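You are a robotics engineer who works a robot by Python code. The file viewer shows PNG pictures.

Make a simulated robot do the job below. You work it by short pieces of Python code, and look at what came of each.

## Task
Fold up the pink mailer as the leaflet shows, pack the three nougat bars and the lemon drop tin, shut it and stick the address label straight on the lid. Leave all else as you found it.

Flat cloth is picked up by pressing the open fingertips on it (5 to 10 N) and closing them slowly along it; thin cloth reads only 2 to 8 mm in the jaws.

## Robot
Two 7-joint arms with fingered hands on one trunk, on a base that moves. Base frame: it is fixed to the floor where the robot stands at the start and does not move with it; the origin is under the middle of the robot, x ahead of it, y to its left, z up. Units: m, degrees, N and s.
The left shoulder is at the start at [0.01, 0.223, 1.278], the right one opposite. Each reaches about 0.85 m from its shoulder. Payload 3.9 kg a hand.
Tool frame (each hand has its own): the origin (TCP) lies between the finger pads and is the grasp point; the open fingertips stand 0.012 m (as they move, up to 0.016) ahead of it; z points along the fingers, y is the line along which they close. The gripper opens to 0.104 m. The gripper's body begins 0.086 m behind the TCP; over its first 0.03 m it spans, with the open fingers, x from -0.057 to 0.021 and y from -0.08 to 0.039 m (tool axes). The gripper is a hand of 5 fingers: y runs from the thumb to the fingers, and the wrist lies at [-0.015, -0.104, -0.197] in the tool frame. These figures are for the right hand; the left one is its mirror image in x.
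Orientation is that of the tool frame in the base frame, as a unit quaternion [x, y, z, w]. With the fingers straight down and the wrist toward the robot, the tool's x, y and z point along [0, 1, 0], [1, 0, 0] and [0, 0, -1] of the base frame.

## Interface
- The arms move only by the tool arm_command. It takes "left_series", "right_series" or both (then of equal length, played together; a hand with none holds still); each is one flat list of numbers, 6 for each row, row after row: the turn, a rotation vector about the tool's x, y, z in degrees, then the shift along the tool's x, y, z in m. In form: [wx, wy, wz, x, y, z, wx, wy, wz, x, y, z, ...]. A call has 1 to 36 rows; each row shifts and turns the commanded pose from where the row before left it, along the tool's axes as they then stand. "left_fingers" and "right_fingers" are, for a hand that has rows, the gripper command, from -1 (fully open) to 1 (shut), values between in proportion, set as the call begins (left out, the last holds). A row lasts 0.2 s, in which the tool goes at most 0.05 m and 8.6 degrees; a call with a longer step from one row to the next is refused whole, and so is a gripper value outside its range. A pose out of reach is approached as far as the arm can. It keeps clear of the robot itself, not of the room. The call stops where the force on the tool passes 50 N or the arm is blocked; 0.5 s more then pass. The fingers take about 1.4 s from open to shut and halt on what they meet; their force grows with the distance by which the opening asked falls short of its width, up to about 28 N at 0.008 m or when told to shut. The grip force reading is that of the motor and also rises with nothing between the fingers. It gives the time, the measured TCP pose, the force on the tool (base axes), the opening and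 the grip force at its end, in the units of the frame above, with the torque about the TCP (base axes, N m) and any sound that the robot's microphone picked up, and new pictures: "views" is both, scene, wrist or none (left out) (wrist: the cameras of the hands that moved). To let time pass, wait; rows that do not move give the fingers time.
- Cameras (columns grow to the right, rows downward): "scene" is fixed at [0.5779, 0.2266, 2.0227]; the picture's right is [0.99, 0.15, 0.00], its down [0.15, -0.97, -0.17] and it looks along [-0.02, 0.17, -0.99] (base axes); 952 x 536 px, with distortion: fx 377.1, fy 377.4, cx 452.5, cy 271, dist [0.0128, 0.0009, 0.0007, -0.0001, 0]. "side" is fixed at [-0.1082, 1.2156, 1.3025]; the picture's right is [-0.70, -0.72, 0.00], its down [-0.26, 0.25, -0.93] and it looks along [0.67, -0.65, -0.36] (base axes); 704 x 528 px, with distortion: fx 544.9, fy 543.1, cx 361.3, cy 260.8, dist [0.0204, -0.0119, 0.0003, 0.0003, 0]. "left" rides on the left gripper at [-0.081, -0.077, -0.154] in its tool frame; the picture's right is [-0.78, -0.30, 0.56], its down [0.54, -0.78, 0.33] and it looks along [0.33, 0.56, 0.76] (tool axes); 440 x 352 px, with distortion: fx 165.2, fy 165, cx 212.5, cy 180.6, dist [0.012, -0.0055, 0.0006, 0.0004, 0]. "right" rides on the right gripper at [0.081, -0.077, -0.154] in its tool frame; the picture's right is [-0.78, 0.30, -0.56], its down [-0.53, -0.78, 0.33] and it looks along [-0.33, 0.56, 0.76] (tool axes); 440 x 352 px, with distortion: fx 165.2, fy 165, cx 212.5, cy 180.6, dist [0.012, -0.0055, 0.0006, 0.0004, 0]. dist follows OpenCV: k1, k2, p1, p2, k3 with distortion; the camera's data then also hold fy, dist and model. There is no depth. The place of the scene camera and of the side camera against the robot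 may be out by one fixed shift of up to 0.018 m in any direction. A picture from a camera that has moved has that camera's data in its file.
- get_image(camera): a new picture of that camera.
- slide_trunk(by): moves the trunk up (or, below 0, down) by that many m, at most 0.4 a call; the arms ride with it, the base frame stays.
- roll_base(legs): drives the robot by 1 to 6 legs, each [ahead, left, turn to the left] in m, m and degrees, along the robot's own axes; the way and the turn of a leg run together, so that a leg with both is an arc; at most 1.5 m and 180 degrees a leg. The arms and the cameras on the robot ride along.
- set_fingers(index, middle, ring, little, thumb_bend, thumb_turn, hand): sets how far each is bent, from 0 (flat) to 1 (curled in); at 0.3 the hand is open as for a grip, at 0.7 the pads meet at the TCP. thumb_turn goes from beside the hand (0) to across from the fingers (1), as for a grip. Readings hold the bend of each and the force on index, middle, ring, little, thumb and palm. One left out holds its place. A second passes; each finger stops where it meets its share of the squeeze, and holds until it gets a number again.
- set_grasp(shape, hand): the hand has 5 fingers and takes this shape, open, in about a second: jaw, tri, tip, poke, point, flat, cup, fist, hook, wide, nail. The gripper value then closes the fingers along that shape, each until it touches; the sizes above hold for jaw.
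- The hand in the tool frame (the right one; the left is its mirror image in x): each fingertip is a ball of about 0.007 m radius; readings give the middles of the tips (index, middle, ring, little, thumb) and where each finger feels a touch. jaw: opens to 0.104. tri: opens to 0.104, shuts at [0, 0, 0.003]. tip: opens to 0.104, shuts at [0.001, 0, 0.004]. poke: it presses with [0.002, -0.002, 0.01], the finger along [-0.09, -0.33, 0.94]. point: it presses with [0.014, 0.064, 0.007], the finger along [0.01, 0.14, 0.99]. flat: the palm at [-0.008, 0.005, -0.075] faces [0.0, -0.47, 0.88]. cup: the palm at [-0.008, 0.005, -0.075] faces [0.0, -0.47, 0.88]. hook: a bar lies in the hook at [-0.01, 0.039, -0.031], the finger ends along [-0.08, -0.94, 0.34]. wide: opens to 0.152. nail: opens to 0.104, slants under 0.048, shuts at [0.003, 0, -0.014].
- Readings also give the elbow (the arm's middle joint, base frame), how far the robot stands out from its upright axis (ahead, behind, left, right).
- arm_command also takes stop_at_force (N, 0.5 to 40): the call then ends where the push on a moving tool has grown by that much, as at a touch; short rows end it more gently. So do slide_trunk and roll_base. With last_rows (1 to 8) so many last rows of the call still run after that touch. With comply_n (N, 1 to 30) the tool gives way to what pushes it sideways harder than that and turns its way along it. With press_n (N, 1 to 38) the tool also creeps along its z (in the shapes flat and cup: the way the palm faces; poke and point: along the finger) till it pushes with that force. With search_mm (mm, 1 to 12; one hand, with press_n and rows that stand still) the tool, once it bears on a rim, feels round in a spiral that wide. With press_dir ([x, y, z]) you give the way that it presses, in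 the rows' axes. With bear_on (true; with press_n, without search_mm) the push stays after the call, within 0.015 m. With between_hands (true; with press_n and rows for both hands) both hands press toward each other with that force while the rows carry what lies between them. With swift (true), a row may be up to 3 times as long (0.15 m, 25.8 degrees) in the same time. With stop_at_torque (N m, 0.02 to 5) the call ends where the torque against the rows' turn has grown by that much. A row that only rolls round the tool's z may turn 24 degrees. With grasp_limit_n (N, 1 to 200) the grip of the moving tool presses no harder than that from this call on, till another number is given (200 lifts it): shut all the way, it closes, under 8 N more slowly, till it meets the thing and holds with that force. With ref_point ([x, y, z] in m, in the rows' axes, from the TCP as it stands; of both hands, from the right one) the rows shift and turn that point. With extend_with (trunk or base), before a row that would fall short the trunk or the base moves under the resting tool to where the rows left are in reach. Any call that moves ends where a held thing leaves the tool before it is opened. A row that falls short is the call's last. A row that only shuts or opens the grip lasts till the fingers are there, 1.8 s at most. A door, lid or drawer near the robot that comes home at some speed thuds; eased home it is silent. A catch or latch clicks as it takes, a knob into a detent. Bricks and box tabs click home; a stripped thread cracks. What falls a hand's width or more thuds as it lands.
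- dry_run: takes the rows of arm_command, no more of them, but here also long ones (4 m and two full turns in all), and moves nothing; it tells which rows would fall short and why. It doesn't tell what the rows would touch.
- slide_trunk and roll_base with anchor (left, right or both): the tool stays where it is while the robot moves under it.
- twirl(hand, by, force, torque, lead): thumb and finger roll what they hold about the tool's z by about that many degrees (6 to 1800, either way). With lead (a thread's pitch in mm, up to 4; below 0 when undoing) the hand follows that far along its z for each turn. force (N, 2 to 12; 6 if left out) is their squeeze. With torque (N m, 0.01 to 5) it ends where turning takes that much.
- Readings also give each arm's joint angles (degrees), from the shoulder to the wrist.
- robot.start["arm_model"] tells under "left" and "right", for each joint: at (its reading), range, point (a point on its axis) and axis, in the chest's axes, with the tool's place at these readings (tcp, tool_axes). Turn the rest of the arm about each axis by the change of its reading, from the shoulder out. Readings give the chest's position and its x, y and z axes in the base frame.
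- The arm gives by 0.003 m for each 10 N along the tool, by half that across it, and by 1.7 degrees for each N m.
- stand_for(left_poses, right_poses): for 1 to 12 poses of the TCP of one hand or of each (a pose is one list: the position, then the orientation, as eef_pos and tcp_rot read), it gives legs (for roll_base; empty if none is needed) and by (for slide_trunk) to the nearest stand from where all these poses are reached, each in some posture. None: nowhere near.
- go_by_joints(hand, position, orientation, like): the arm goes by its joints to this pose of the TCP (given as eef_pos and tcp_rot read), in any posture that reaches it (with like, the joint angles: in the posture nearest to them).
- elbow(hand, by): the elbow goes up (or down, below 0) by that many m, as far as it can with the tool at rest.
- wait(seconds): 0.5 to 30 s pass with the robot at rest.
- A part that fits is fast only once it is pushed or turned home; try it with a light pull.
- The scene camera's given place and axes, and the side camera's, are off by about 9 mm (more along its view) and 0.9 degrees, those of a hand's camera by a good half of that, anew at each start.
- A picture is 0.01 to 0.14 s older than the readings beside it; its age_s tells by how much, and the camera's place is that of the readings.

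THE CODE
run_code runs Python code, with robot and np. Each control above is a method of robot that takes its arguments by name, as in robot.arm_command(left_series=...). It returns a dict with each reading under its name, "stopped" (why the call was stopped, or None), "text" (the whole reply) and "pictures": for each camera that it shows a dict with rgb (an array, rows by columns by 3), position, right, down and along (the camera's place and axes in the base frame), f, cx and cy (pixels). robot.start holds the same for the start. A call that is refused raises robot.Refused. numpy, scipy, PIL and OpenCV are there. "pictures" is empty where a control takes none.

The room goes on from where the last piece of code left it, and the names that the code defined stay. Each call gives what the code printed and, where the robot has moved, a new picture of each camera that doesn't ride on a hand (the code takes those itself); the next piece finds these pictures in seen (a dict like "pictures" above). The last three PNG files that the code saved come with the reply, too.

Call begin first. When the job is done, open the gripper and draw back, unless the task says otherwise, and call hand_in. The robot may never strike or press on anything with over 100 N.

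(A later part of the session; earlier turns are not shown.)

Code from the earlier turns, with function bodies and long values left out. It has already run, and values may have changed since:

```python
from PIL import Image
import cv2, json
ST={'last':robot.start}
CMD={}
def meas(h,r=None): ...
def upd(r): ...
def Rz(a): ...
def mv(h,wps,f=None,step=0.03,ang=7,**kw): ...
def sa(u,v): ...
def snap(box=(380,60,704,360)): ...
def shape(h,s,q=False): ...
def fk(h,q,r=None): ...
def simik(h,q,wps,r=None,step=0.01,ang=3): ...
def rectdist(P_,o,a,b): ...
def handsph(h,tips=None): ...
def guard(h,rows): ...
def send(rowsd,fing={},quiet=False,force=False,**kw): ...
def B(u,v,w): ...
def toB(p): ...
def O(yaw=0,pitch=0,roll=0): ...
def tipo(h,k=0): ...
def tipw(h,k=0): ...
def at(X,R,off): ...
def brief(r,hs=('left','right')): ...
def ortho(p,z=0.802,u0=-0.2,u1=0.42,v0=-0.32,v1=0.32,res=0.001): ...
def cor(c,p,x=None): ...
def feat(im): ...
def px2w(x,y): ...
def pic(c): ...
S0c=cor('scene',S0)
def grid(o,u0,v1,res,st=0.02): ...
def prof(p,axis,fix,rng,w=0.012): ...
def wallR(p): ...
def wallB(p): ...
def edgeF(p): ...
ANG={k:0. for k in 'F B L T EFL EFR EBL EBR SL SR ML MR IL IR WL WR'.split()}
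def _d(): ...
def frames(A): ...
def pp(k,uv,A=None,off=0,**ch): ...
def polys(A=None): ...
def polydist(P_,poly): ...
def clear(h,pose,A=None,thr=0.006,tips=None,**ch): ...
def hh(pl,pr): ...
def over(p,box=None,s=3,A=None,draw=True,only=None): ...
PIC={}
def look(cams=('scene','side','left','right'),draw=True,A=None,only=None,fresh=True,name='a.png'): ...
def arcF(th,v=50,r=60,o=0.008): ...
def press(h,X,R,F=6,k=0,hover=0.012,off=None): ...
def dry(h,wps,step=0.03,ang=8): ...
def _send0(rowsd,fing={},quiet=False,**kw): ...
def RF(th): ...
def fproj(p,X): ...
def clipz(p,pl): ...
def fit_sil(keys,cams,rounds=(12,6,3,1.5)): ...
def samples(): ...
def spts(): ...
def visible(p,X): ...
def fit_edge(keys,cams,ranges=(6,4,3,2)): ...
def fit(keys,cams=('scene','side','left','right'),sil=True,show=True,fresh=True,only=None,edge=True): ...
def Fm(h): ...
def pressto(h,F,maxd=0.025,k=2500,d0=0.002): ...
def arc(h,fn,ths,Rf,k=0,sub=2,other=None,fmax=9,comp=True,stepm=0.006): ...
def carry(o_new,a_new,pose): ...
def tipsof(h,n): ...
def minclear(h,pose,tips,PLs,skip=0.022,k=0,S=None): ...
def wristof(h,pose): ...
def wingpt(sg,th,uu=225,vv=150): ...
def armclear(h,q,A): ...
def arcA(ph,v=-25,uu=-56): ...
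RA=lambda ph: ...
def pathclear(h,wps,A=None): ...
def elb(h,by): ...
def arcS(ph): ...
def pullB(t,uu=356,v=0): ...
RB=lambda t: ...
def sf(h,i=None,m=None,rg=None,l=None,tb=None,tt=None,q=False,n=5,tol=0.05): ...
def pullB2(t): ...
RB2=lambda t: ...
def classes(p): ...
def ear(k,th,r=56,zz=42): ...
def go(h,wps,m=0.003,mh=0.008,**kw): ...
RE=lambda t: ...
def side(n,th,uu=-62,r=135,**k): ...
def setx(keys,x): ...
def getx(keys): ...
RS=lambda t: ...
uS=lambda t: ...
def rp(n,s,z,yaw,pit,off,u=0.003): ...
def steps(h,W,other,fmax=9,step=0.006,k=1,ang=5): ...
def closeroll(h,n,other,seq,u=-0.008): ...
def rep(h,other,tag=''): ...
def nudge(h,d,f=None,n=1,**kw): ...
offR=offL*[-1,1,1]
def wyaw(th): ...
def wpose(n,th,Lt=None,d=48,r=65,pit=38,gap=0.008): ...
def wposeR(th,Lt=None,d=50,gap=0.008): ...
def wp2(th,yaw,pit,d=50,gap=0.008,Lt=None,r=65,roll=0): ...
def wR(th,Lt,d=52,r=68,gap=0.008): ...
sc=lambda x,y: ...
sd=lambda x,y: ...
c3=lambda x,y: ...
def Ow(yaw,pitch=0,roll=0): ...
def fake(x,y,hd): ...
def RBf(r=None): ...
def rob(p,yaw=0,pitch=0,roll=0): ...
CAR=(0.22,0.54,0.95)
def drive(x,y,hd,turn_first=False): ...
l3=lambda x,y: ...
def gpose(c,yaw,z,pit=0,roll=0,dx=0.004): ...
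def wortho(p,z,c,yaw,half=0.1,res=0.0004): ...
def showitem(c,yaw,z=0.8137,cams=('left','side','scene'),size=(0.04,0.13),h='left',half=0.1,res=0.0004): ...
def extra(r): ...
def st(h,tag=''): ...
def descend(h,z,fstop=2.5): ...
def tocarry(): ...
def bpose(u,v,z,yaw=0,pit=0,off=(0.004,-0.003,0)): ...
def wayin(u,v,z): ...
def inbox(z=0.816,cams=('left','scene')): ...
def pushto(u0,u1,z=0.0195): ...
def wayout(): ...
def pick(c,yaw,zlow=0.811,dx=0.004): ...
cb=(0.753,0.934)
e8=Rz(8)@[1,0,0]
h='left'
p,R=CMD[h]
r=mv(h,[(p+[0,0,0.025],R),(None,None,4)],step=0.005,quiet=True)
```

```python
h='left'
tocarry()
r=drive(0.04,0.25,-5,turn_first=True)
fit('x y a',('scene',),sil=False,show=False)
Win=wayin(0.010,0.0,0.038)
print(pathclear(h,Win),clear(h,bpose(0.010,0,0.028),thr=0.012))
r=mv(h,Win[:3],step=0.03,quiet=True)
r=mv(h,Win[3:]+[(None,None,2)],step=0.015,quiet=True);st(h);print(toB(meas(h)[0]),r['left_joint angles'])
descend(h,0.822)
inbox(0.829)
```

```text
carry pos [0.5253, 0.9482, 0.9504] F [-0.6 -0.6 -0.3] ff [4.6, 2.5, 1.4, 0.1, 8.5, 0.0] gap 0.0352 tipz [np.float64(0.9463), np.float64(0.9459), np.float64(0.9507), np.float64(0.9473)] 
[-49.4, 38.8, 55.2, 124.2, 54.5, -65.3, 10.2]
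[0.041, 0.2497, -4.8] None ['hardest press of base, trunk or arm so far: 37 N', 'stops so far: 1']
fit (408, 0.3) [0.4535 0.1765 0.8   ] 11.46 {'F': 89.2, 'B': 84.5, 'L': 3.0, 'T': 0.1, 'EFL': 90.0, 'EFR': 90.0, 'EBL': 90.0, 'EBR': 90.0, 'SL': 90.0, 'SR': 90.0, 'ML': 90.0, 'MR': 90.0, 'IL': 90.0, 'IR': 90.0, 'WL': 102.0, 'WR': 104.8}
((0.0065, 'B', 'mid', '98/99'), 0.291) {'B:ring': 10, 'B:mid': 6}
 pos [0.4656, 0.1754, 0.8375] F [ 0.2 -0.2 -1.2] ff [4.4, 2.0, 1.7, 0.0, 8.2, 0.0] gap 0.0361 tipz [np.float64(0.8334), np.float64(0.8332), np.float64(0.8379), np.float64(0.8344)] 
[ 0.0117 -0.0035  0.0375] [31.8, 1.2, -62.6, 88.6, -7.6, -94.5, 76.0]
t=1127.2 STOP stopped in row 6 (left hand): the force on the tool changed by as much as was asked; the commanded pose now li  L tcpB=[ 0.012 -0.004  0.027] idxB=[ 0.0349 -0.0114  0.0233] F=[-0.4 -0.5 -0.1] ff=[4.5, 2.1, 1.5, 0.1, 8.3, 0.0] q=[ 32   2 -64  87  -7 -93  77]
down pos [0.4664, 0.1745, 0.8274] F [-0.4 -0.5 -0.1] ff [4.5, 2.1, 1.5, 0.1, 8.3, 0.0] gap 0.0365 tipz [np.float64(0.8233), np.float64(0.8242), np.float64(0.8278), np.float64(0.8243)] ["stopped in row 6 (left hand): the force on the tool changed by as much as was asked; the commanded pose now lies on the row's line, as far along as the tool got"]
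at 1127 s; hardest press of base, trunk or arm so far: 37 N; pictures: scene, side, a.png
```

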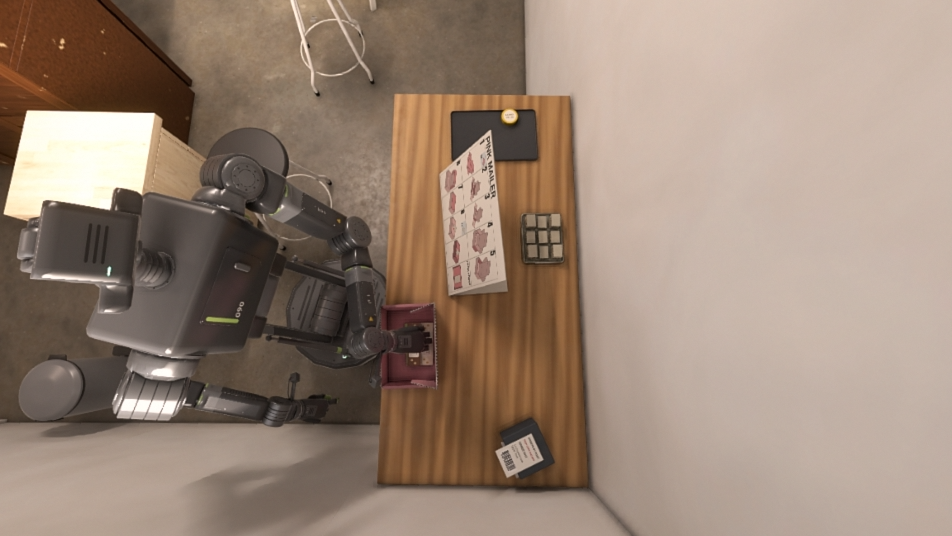

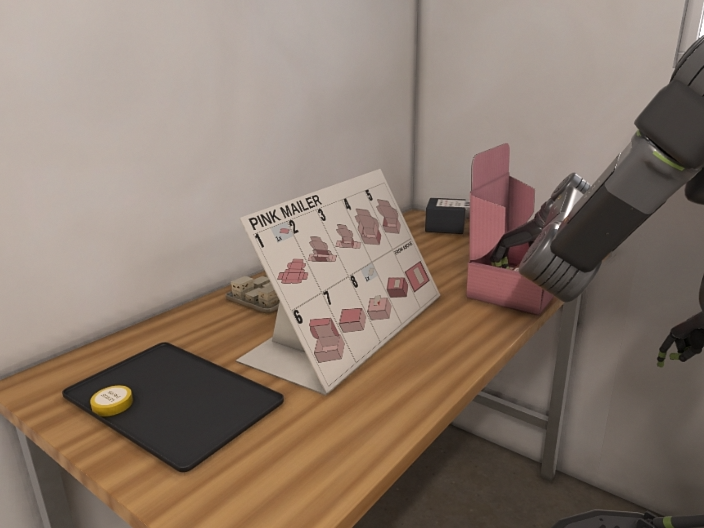

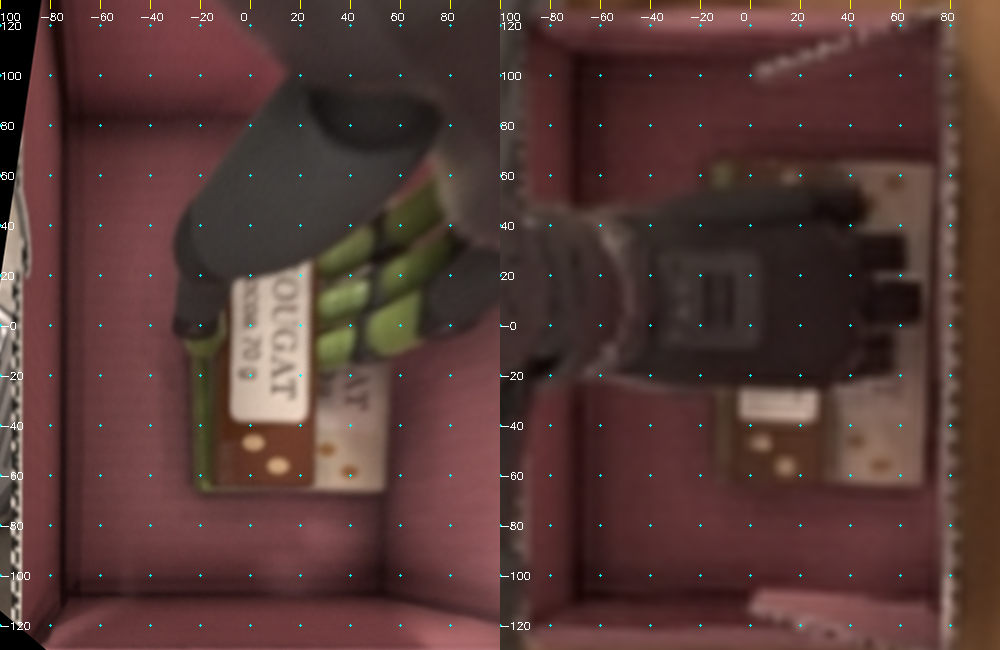

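```python
h='left'
r=mv(h,[(None,None,5)],f=0.08,quiet=True,grasp_limit_n=200);st(h,'open')
p,R=CMD[h]
r=mv(h,[(p+[0,0,0.025],R),(B(-0.01,0,0.11),R)],step=0.012,quiet=True)
def wayout():
    r=mv(h,[bpose(-0.06,0.02,0.125),bpose(-0.07,0.10,0.125,-3),(np.array([0.385,0.42,0.925]),Ow(8))],f=-0.12,step=0.035,quiet=True);print(r['left_joint angles'],r['left_elbow'])
    if r['left_elbow'][2]>1.06: elb(h,1.03-r['left_elbow'][2])
    r=mv(h,[(np.array([0.375,0.58,0.93]),Ow(8)),rob(CAR,20,0)],step=0.03,quiet=True);print(r['left_joint angles'],r['left_elbow'])
wayout()
assert ST['last']['left_joint angles'][1]<70
r=drive(0.178,0.49,-15)
shape(h,'tri')
r=mv(h,[(None,None,3)],f=-0.5,quiet=True);print(r['left_finger_gap'],r['left_fingertips'])
ct=(0.660,1.000)
W=[gpose(ct,10,0.90,dx=0.002),gpose(ct,10,0.85,dx=0.002),(None,None,3)]
r=mv(h,W,step=0.02,quiet=True);st(h)
showitem(ct,10,z=0.822,size=(0.058,))
```

```text
open pos [0.4664, 0.1748, 0.8273] F [ 0.  -0.   0.2] ff [0.4, 0.1, 0.0, 0.0, 0.0, 0.0] gap 0.0457 tipz [np.float64(0.8228), np.float64(0.8236), np.float64(0.8278), np.float64(0.8246)] 
[9.7, 40.4, -36.3, 138.9, 6.8, -98.6, 61.9] [0.1479, 0.6724, 1.0119]
[-46.7, 37.3, 55.5, 123.2, 54.9, -67.0, 7.3] [-0.0884, 0.6996, 1.0824]
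[0.179, 0.491, -14.9] None ['hardest press of base, trunk or arm so far: 37 N', 'stops so far: 1']
tri [0.3, 0.3, 0.95, 0.96, 0.3, 0.97] [[-0.0086, 0.0581, 0.0033], [0.0076, 0.0592, 0.0047], [0.025, -0.0073, -0.0546], [0.0363, -0.0079, -0.0621], [0.001, -0.0589, 0.0022]]
0.0766 [[-0.0079, 0.046, 0.0044], [0.0076, 0.0466, 0.0038], [0.025, -0.0073, -0.0546], [0.0373, -0.0076, -0.0617], [0.0, -0.0458, 0.0027]]
 pos [0.6603, 0.9973, 0.8503] F [ 0.2 -0.1 -0.4] ff [0.0, 0.0, 0.0, 0.0, 0.0, 0.0] gap 0.0768 tipz [np.float64(0.846), np.float64(0.8466), np.float64(0.9049), np.float64(0.8473)]
at 1147 s; hardest press of base, trunk or arm so far: 37 N; pictures: scene, side, a.png
```

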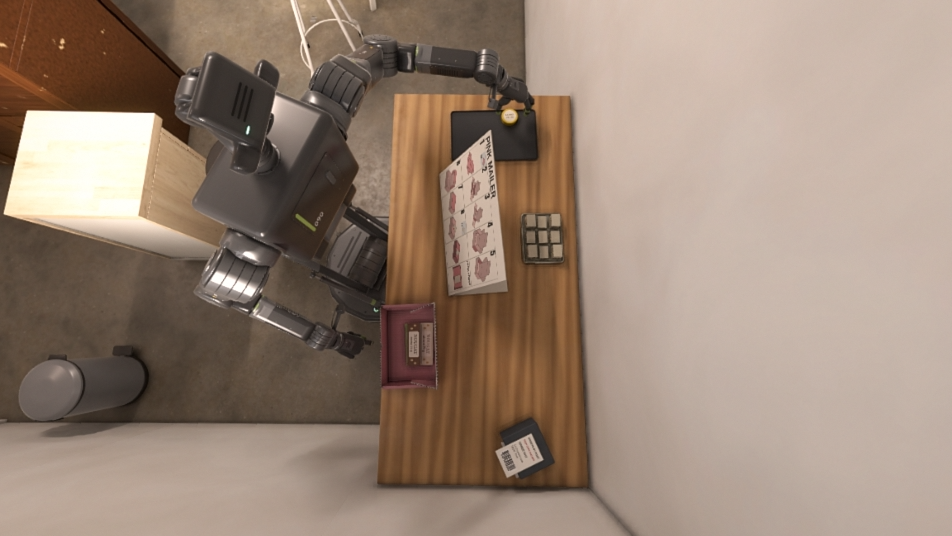

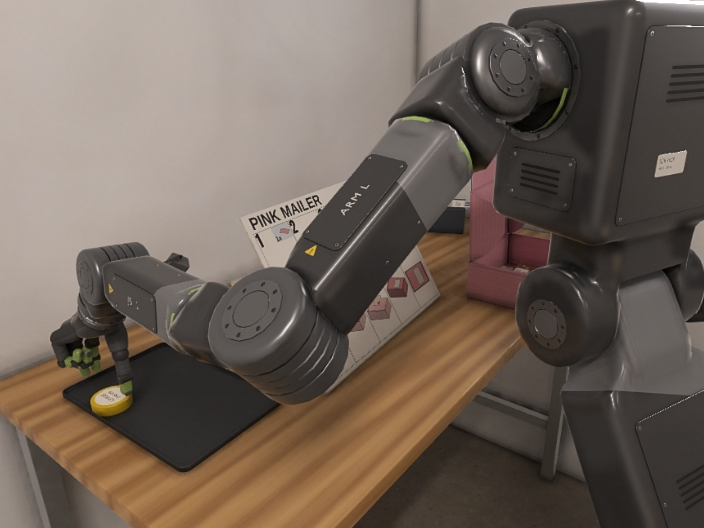

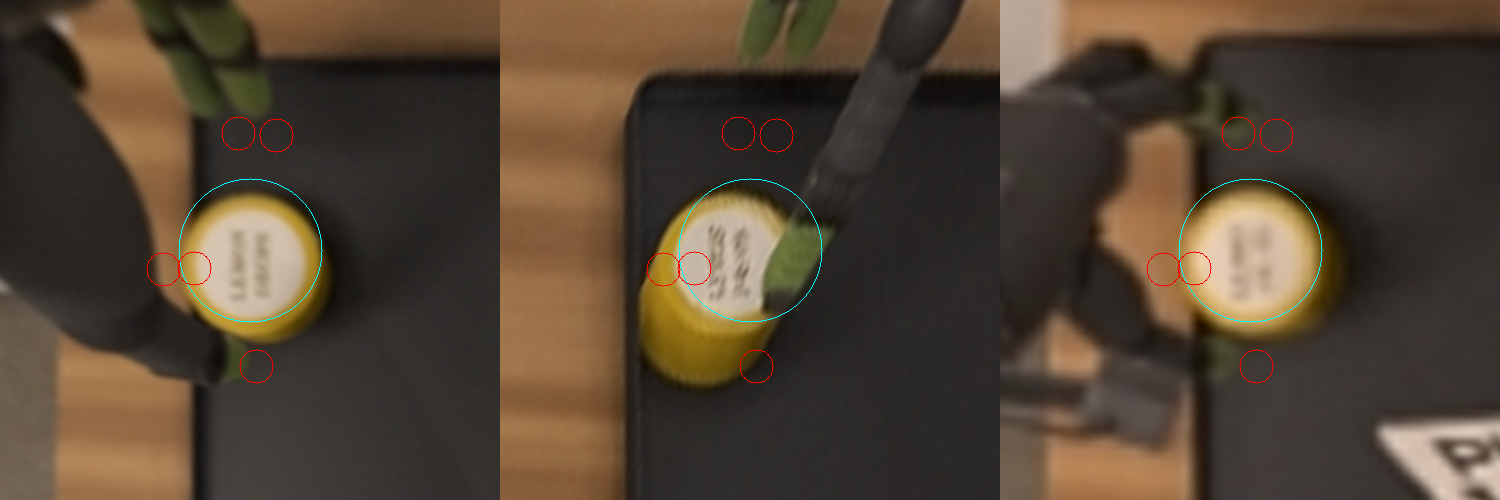

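```python
h='left'
def traycmp():
    PIC['scene']=pic('scene')
    a=wortho(S0c,0.808,(0.63,0.93),10.5,0.2,0.0008);b=wortho(PIC['scene'],0.808,(0.63,0.93),10.5,0.2,0.0008)
    for im in (a,b):
        for y_ in range(0,500,25): cv2.line(im,(0,y_),(12,y_),(0,255,255),1)
    Image.fromarray(np.hstack([a,b])).save('a.png')
e10=Rz(10.5)@[1,0,0];R=Ow(10.5)
rim=np.array([0.757,0.954,0])
oI=(tipo(h,0)+tipo(h,1))/2
def fp(d,z): return at(rim+d*e10+[0,0,z],R,oI)
r=mv(h,[fp(-0.025,0.845),fp(-0.025,0.8135),(None,None,2)],step=0.012,quiet=True);st(h)
r=mv(h,[fp(0.001,0.8135),(None,None,3)],step=0.003,quiet=True);st(h)
r=mv(h,[fp(-0.006,0.815),fp(-0.02,0.86),(None,None,2)],step=0.01,quiet=True)
ct=np.array([0.660,1.000])+(0.015-0.0055)*e10[:2]
r=mv(h,[gpose(ct,10,0.86,dx=0.0),(None,None,2)],step=0.02,quiet=True)
showitem(ct,10,z=0.822,size=(0.058,));Image.open('a.png').save('b.png')
traycmp()
```

```text
pos [0.6872, 0.9419, 0.8179] F [ 0.   0.1 -0.2] ff [0.0, 0.1, 0.0, 0.1, 0.0, 0.0] gap 0.0768 tipz [np.float64(0.8134), np.float64(0.814), np.float64(0.8725), np.float64(0.8151)] 
 pos [0.7136, 0.947, 0.8188] F [-0.1 -0.5  0.3] ff [0.1, 0.5, 0.0, 0.1, 0.1, 0.1] gap 0.0765 tipz [np.float64(0.8145), np.float64(0.8143), np.float64(0.8734), np.float64(0.8158)]
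at 1155 s; hardest press of base, trunk or arm so far: 37 N; pictures: scene, side, b.png, a.png
```

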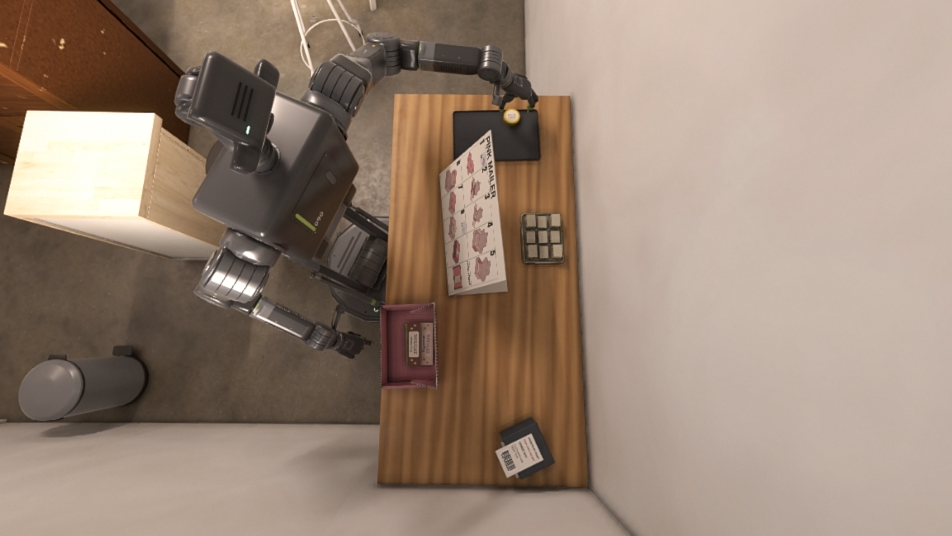

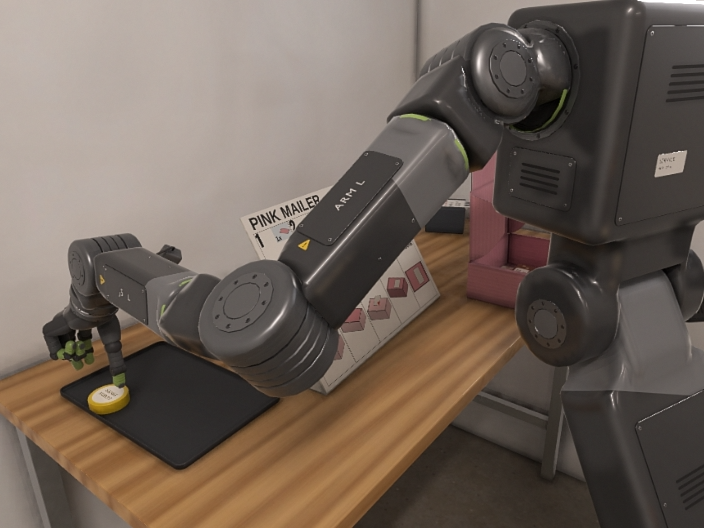

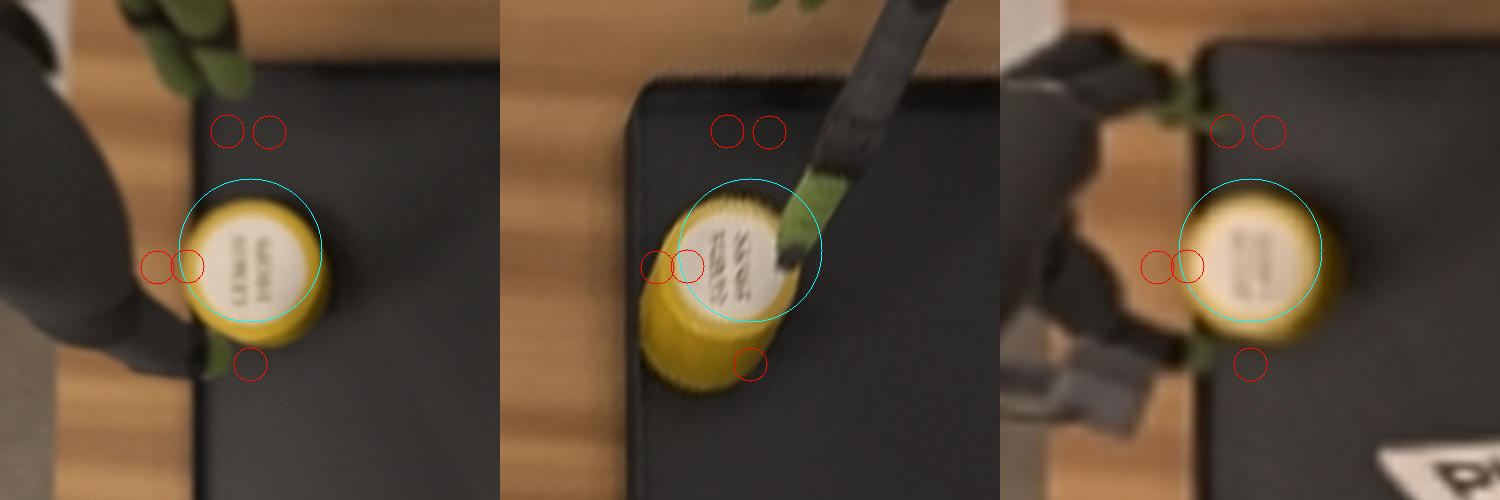

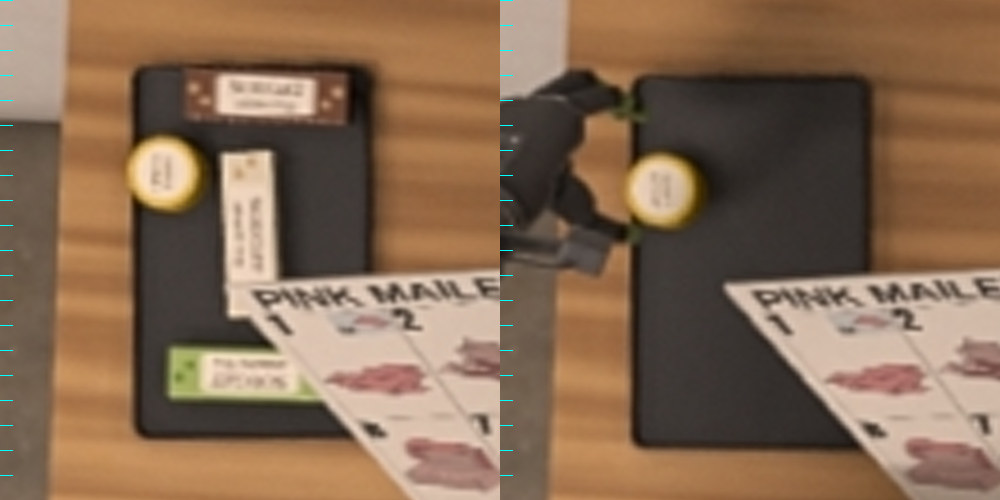

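```python
h='left'
r=mv(h,[fp(-0.015,0.85),fp(-0.012,0.8135),(None,None,2)],step=0.015,quiet=True)
r=mv(h,[fp(0.009,0.8135),(None,None,3)],step=0.003,quiet=True);st(h)
r=mv(h,[fp(0.002,0.815),fp(-0.01,0.86),gpose(ct,10,0.86,dx=0.0),gpose(ct,10,0.845,dx=0.0),(None,None,2)],step=0.015,quiet=True)
showitem(ct,10,z=0.822,size=(0.058,));Image.open('a.png').save('b.png')
traycmp()
```

```text
pos [0.7209, 0.9475, 0.8186] F [-0.8 -0.2  1.2] ff [0.3, 0.9, 0.1, 0.0, 0.0, 0.0] gap 0.0761 tipz [np.float64(0.8143), np.float64(0.8142), np.float64(0.8732), np.float64(0.8156)]
at 1162 s; hardest press of base, trunk or arm so far: 37 N; pictures: scene, side, b.png, a.png
```

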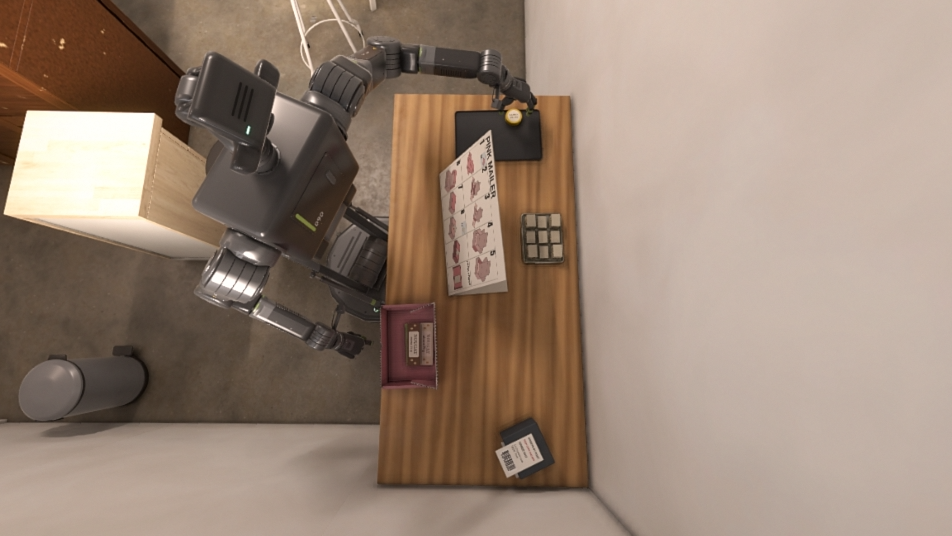

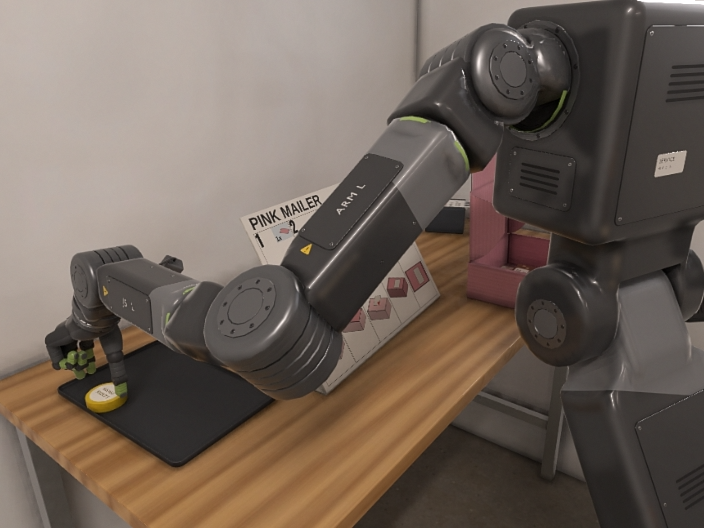

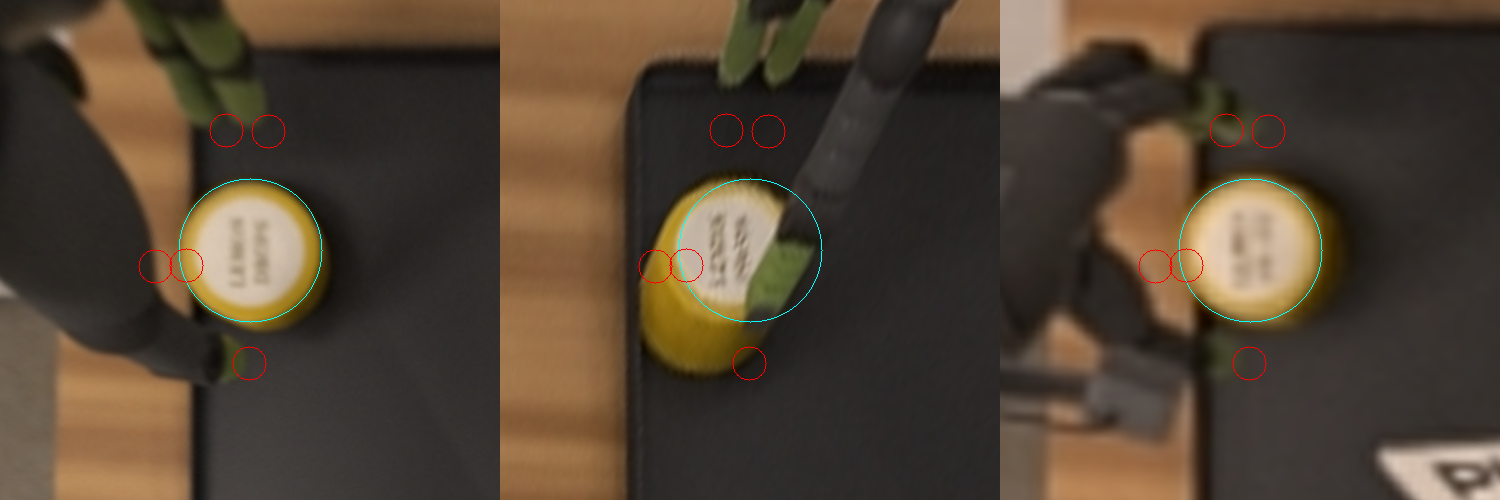

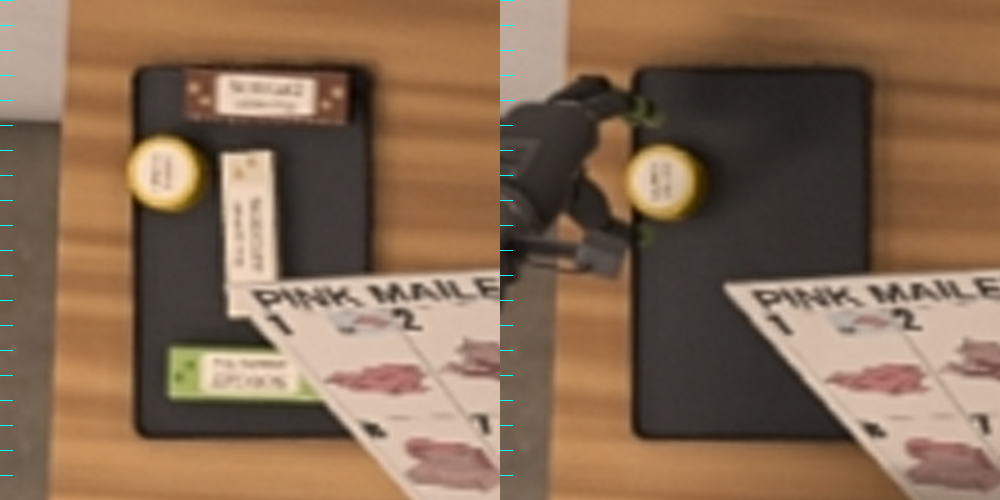

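```python
pick(ct,10,dx=0.0)
```

```text
t=1164.3 STOP stopped in row 4 (left hand): the force on the tool changed by as much as was asked; the commanded pose now li  L tcpB=[0.376 0.766 0.016] idxB=[0.4216 0.7569 0.0114] F=[-0.1 -0.2  1.9] ff=[0.0, 1.1, 0.0, 0.0, 0.0, 0.1] q=[-16  48  21  82  46 -48   7]
down pos [0.6696, 1.0016, 0.8157] F [-0.1 -0.2  1.9] ff [0.0, 1.1, 0.0, 0.0, 0.0, 0.1] gap 0.0767 tipz [np.float64(0.8114), np.float64(0.8118), np.float64(0.8703), np.float64(0.8127)] ["stopped in row 4 (left hand): the force on the tool changed by as much as was asked; the commanded pose now lies on the row's line, as far along as the tool got"]
grip pos [0.6694, 1.0016, 0.8158] F [ 0.3 -0.   1. ] ff [5.0, 4.6, 0.1, 0.1, 9.2, 0.1] gap 0.0486 tipz [np.float64(0.812), np.float64(0.8117), np.float64(0.8805), np.float64(0.8126)] 
lift pos [0.6698, 1.0022, 0.8402] F [ 0.1 -0.1 -0.1] ff [4.6, 4.4, 0.0, 0.0, 8.9, 0.0] gap 0.0485 tipz [np.float64(0.8364), np.float64(0.8363), np.float64(0.9054), np.float64(0.8375)] 
[[-0.0085, 0.0314, 0.0039], [0.0082, 0.0303, 0.0039], [0.0245, -0.0049, -0.0652], [0.0369, -0.0057, -0.0699], [-0.0009, -0.0338, 0.0027]] [[-0.0077, 0.0251, 0.0044], [0.0085, 0.0257, 0.0039], None, None, [-0.0011, -0.0291, 0.003]]
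at 1169 s; hardest press of base, trunk or arm so far: 37 N; pictures: scene, side, a.png
```

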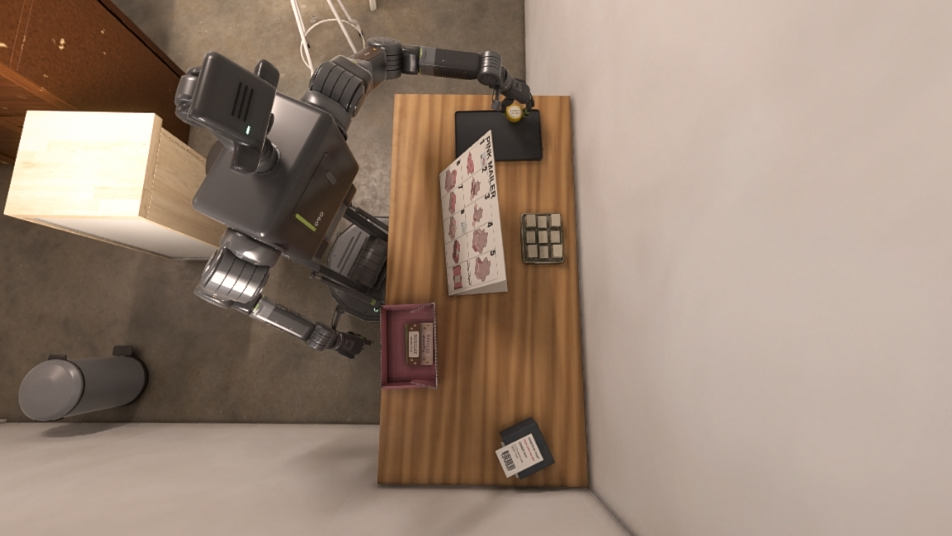

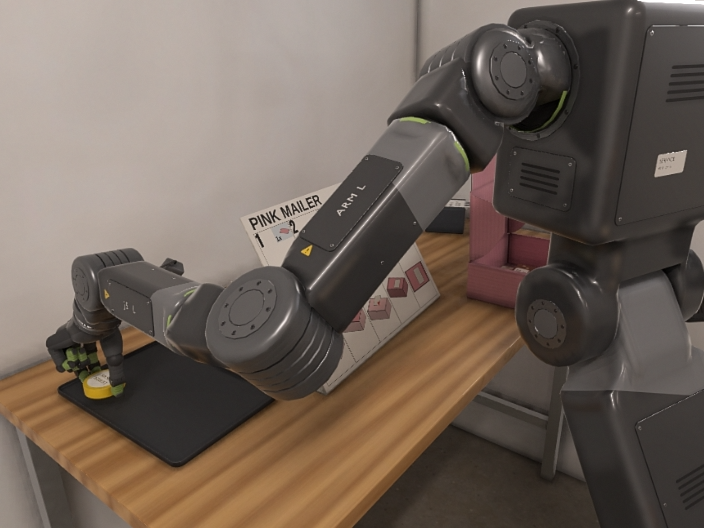

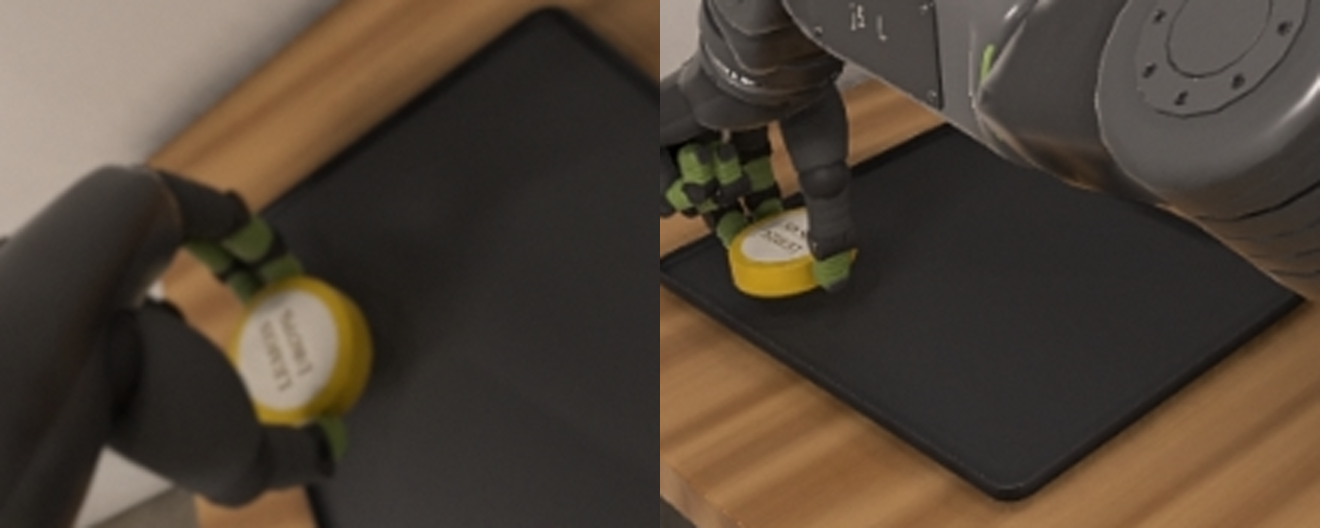

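```python
h='left'
tocarry()
r=drive(0.04,0.25,-5,turn_first=True)
Win=wayin(0.008,0.0,0.05)[:4]+[bpose(0.0,0,0.11,-20,off=(0,-0.0015,0)),bpose(0.007,0,0.052,-20,off=(0,-0.0015,0))]
print(pathclear(h,Win),clear(h,bpose(0.007,0,0.04,-20,off=(0,-0.0015,0)),thr=0.012))
r=mv(h,Win[:3],step=0.03,quiet=True)
r=mv(h,Win[3:]+[(None,None,2)],step=0.015,quiet=True);st(h);print(toB(meas(h)[0]),r['left_joint angles'])
descend(h,0.835)
inbox(0.845)
```

```text
carry pos [0.532, 0.9582, 0.952] F [-0.3 -0.2 -0. ] ff [4.6, 4.3, 0.1, 0.1, 8.8, 0.0] gap 0.0484 tipz [np.float64(0.9482), np.float64(0.9482), np.float64(1.0164), np.float64(0.9495)] 
[-45.6, 37.1, 55.7, 122.7, 54.8, -67.9, 6.6]
[0.0414, 0.2456, -4.9] None ['hardest press of base, trunk or arm so far: 37 N', 'stops so far: 1']
((0.0095, 'L', 'mid', '95/96'), 0.287) {'B:mid': 9, 'L:mid': 10}
 pos [0.4605, 0.178, 0.8505] F [-0.  -0.2 -0.4] ff [4.6, 4.2, 0.0, 0.1, 8.7, 0.0] gap 0.0484 tipz [np.float64(0.8467), np.float64(0.8468), np.float64(0.915), np.float64(0.848)] 
[0.0072 0.0001 0.0505] [31.3, 8.3, -61.3, 97.1, -0.1, -85.1, 58.5]
t=1185.0 STOP stopped in row 6 (left hand): the force on the tool changed by as much as was asked; the commanded pose now li  L tcpB=[0.007 0.    0.04 ] idxB=[ 0.0326 -0.0182  0.0364] F=[0.7 0.5 0. ] ff=[4.8, 4.4, 0.0, 0.1, 9.1, 0.0] q=[ 30   8 -62  96  -1 -83  59]
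down pos [0.4607, 0.1783, 0.8404] F [0.7 0.5 0. ] ff [4.8, 4.4, 0.0, 0.1, 9.1, 0.0] gap 0.0486 tipz [np.float64(0.8364), np.float64(0.8367), np.float64(0.9049), np.float64(0.8379)] ["stopped in row 6 (left hand): the force on the tool changed by as much as was asked; the commanded pose now lies on the row's line, as far along as the tool got"]
at 1185 s; hardest press of base, trunk or arm so far: 37 N; pictures: scene, side, a.png
```

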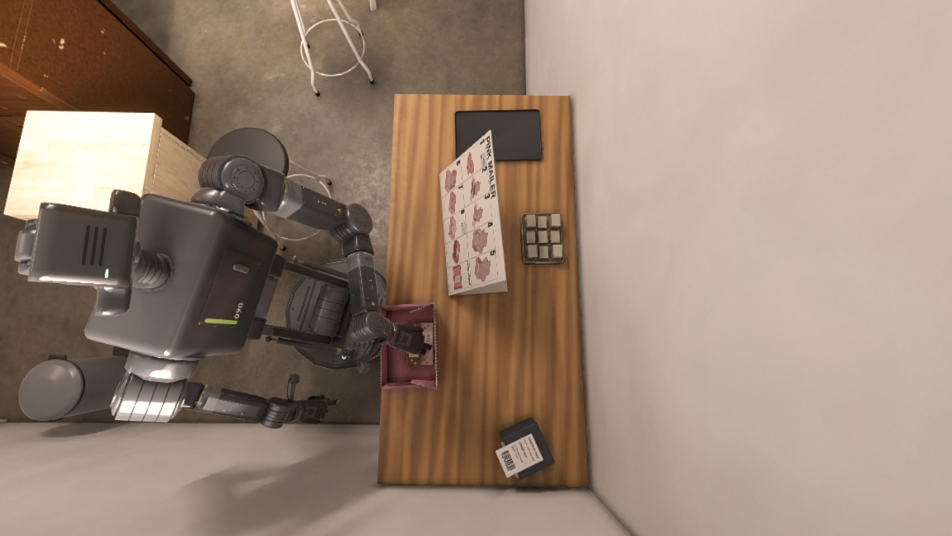

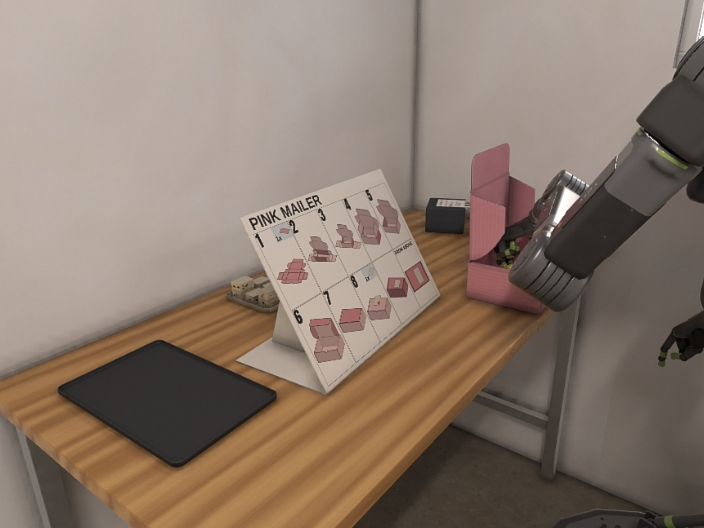

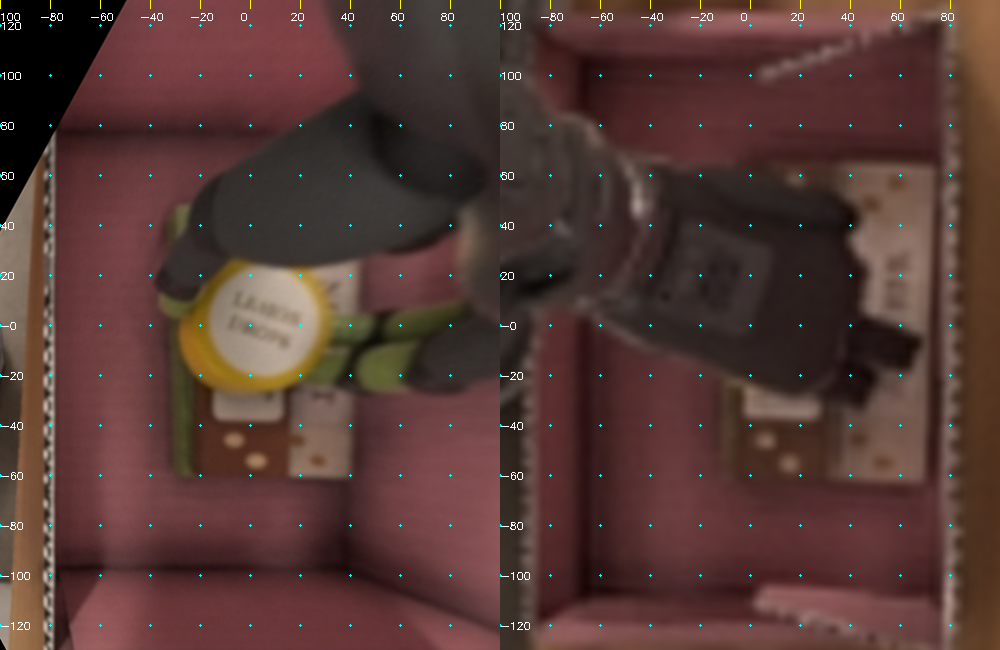

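```python
h='left'
r=mv(h,[(None,None,5)],f=-0.2,quiet=True,grasp_limit_n=200);st(h,'open')
p,R=CMD[h]
r=mv(h,[(p+[0,0,0.03],R),(B(-0.02,0.0,0.115),R),(B(-0.09,0.08,0.14),O(-20,0)),(None,None,2)],step=0.014,quiet=True)
fit('x y a F B L T WL WR',('scene','side','left'),sil=True)
Image.open('a.png').save('b.png')
inbox(0.829)
```

```text
open pos [0.4611, 0.1774, 0.8389] F [ 0.  -0.1  0.2] ff [0.0, 0.0, 0.0, 0.0, 0.0, 0.0] gap 0.0624 tipz [np.float64(0.8354), np.float64(0.8355), np.float64(0.8944), np.float64(0.8359)] 
fit (1189, 0.47) [0.4522 0.1747 0.8   ] 11.38 {'F': 88.5, 'B': 84.4, 'L': 3.0, 'T': -0.3, 'EFL': 90.0, 'EFR': 90.0, 'EBL': 90.0, 'EBR': 90.0, 'SL': 90.0, 'SR': 90.0, 'ML': 90.0, 'MR': 90.0, 'IL': 90.0, 'IR': 90.0, 'WL': 108.4, 'WR': 102.0}
at 1191 s; hardest press of base, trunk or arm so far: 37 N; pictures: scene, side, b.png, a.png
```

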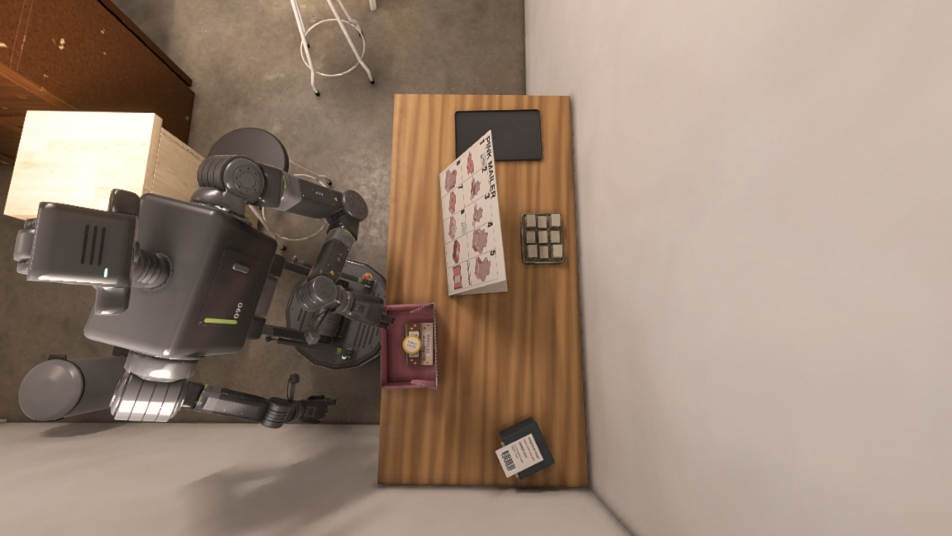

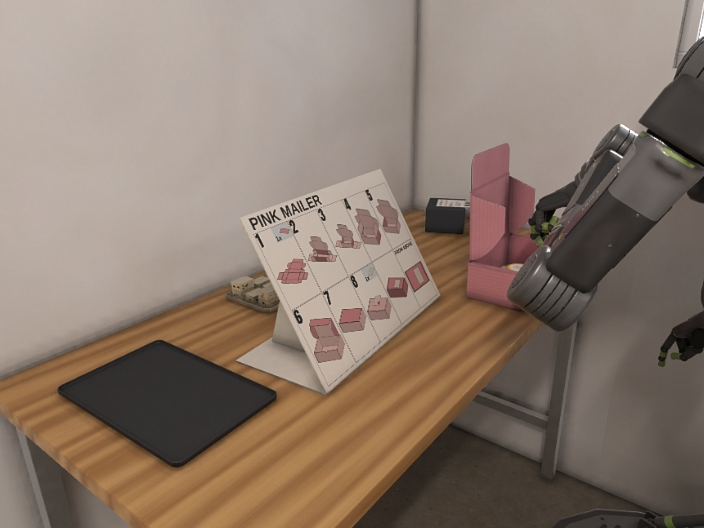

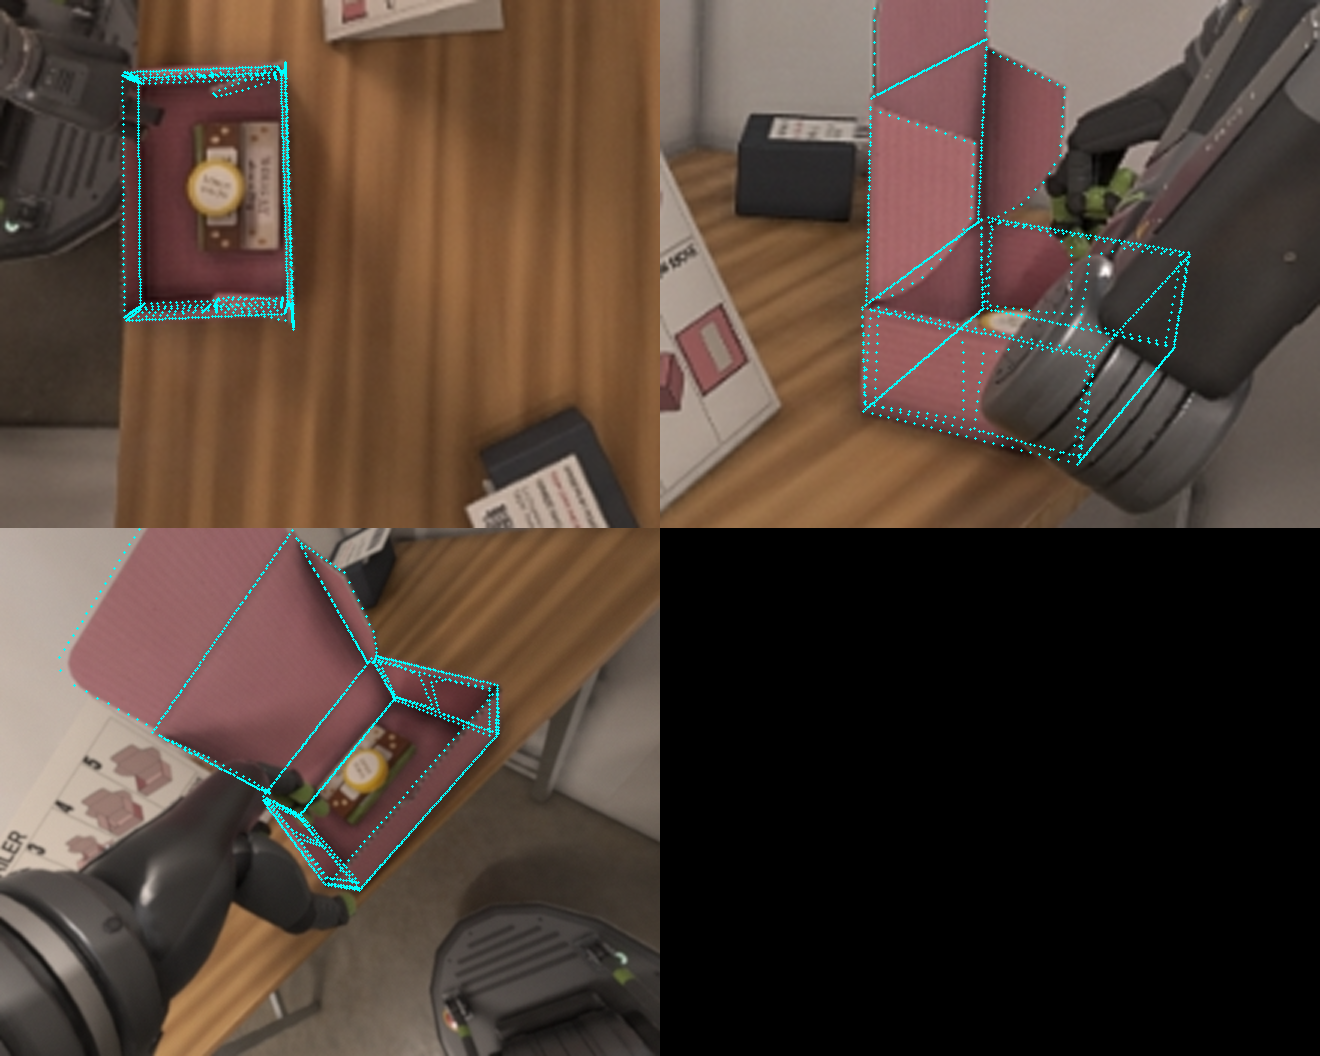

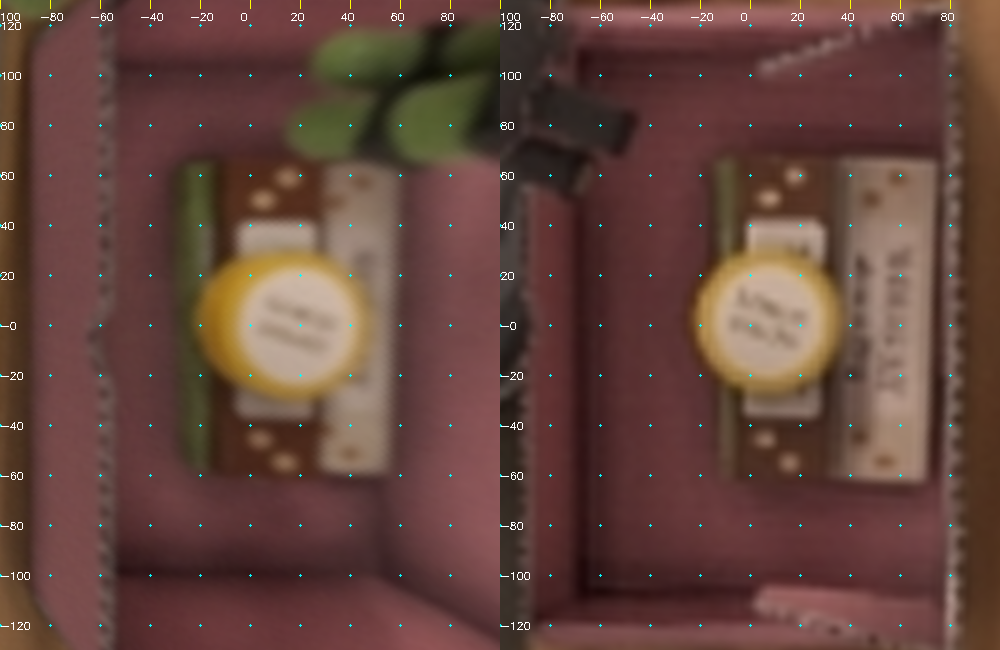

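```python
ANG.update(WL=106,WR=103)
h='left'
r=go(h,[(B(-0.10,0.20,0.16),O(-35,0))],step=0.03,quiet=True)
shape(h,'point')
r=drive(0.0,0.25,4);print(r['left_eef_pos'],r['left_joint angles'])
h='right'
W=[rob((0.17,-0.31,0.74),0,-5),rob((0.24,-0.30,0.88),20,5),at(B(-0.13,-0.08,0.13),O(40,12),offR)]
print(pathclear(h,W),dry(h,W))
```

```text
Traceback (most recent call last):
  File "code162", line 3, in <module>
    r=go(h,[(B(-0.10,0.20,0.16),O(-35,0))],step=0.03,quiet=True)
  File "code52", line 6, in go
    if not d.startswith('every'): raise RuntimeError(d)
                                  ^^^^^^^^^^^^^^^^^^^^^
RuntimeError: left hand would fall short: row 4, 5 (row 4: joint 4 at its end (1 is at the shoulder); short by 0.024 m and 3.0 degrees; the last pose is in reach with the trunk moved by -0.3 m; with extend_with the robot looks for a place from which the rows are in reach) {'armwall': 0.509, 'armleaf': 0.286, 'armtable': 0.163, 'handwall': 0.431, 'handleaf': 0.225} q=[ 18.  46. -50. 144.  17. -93.  51.]
at 1191 s; hardest press of base, trunk or arm so far: 37 N; pictures: scene, side
```

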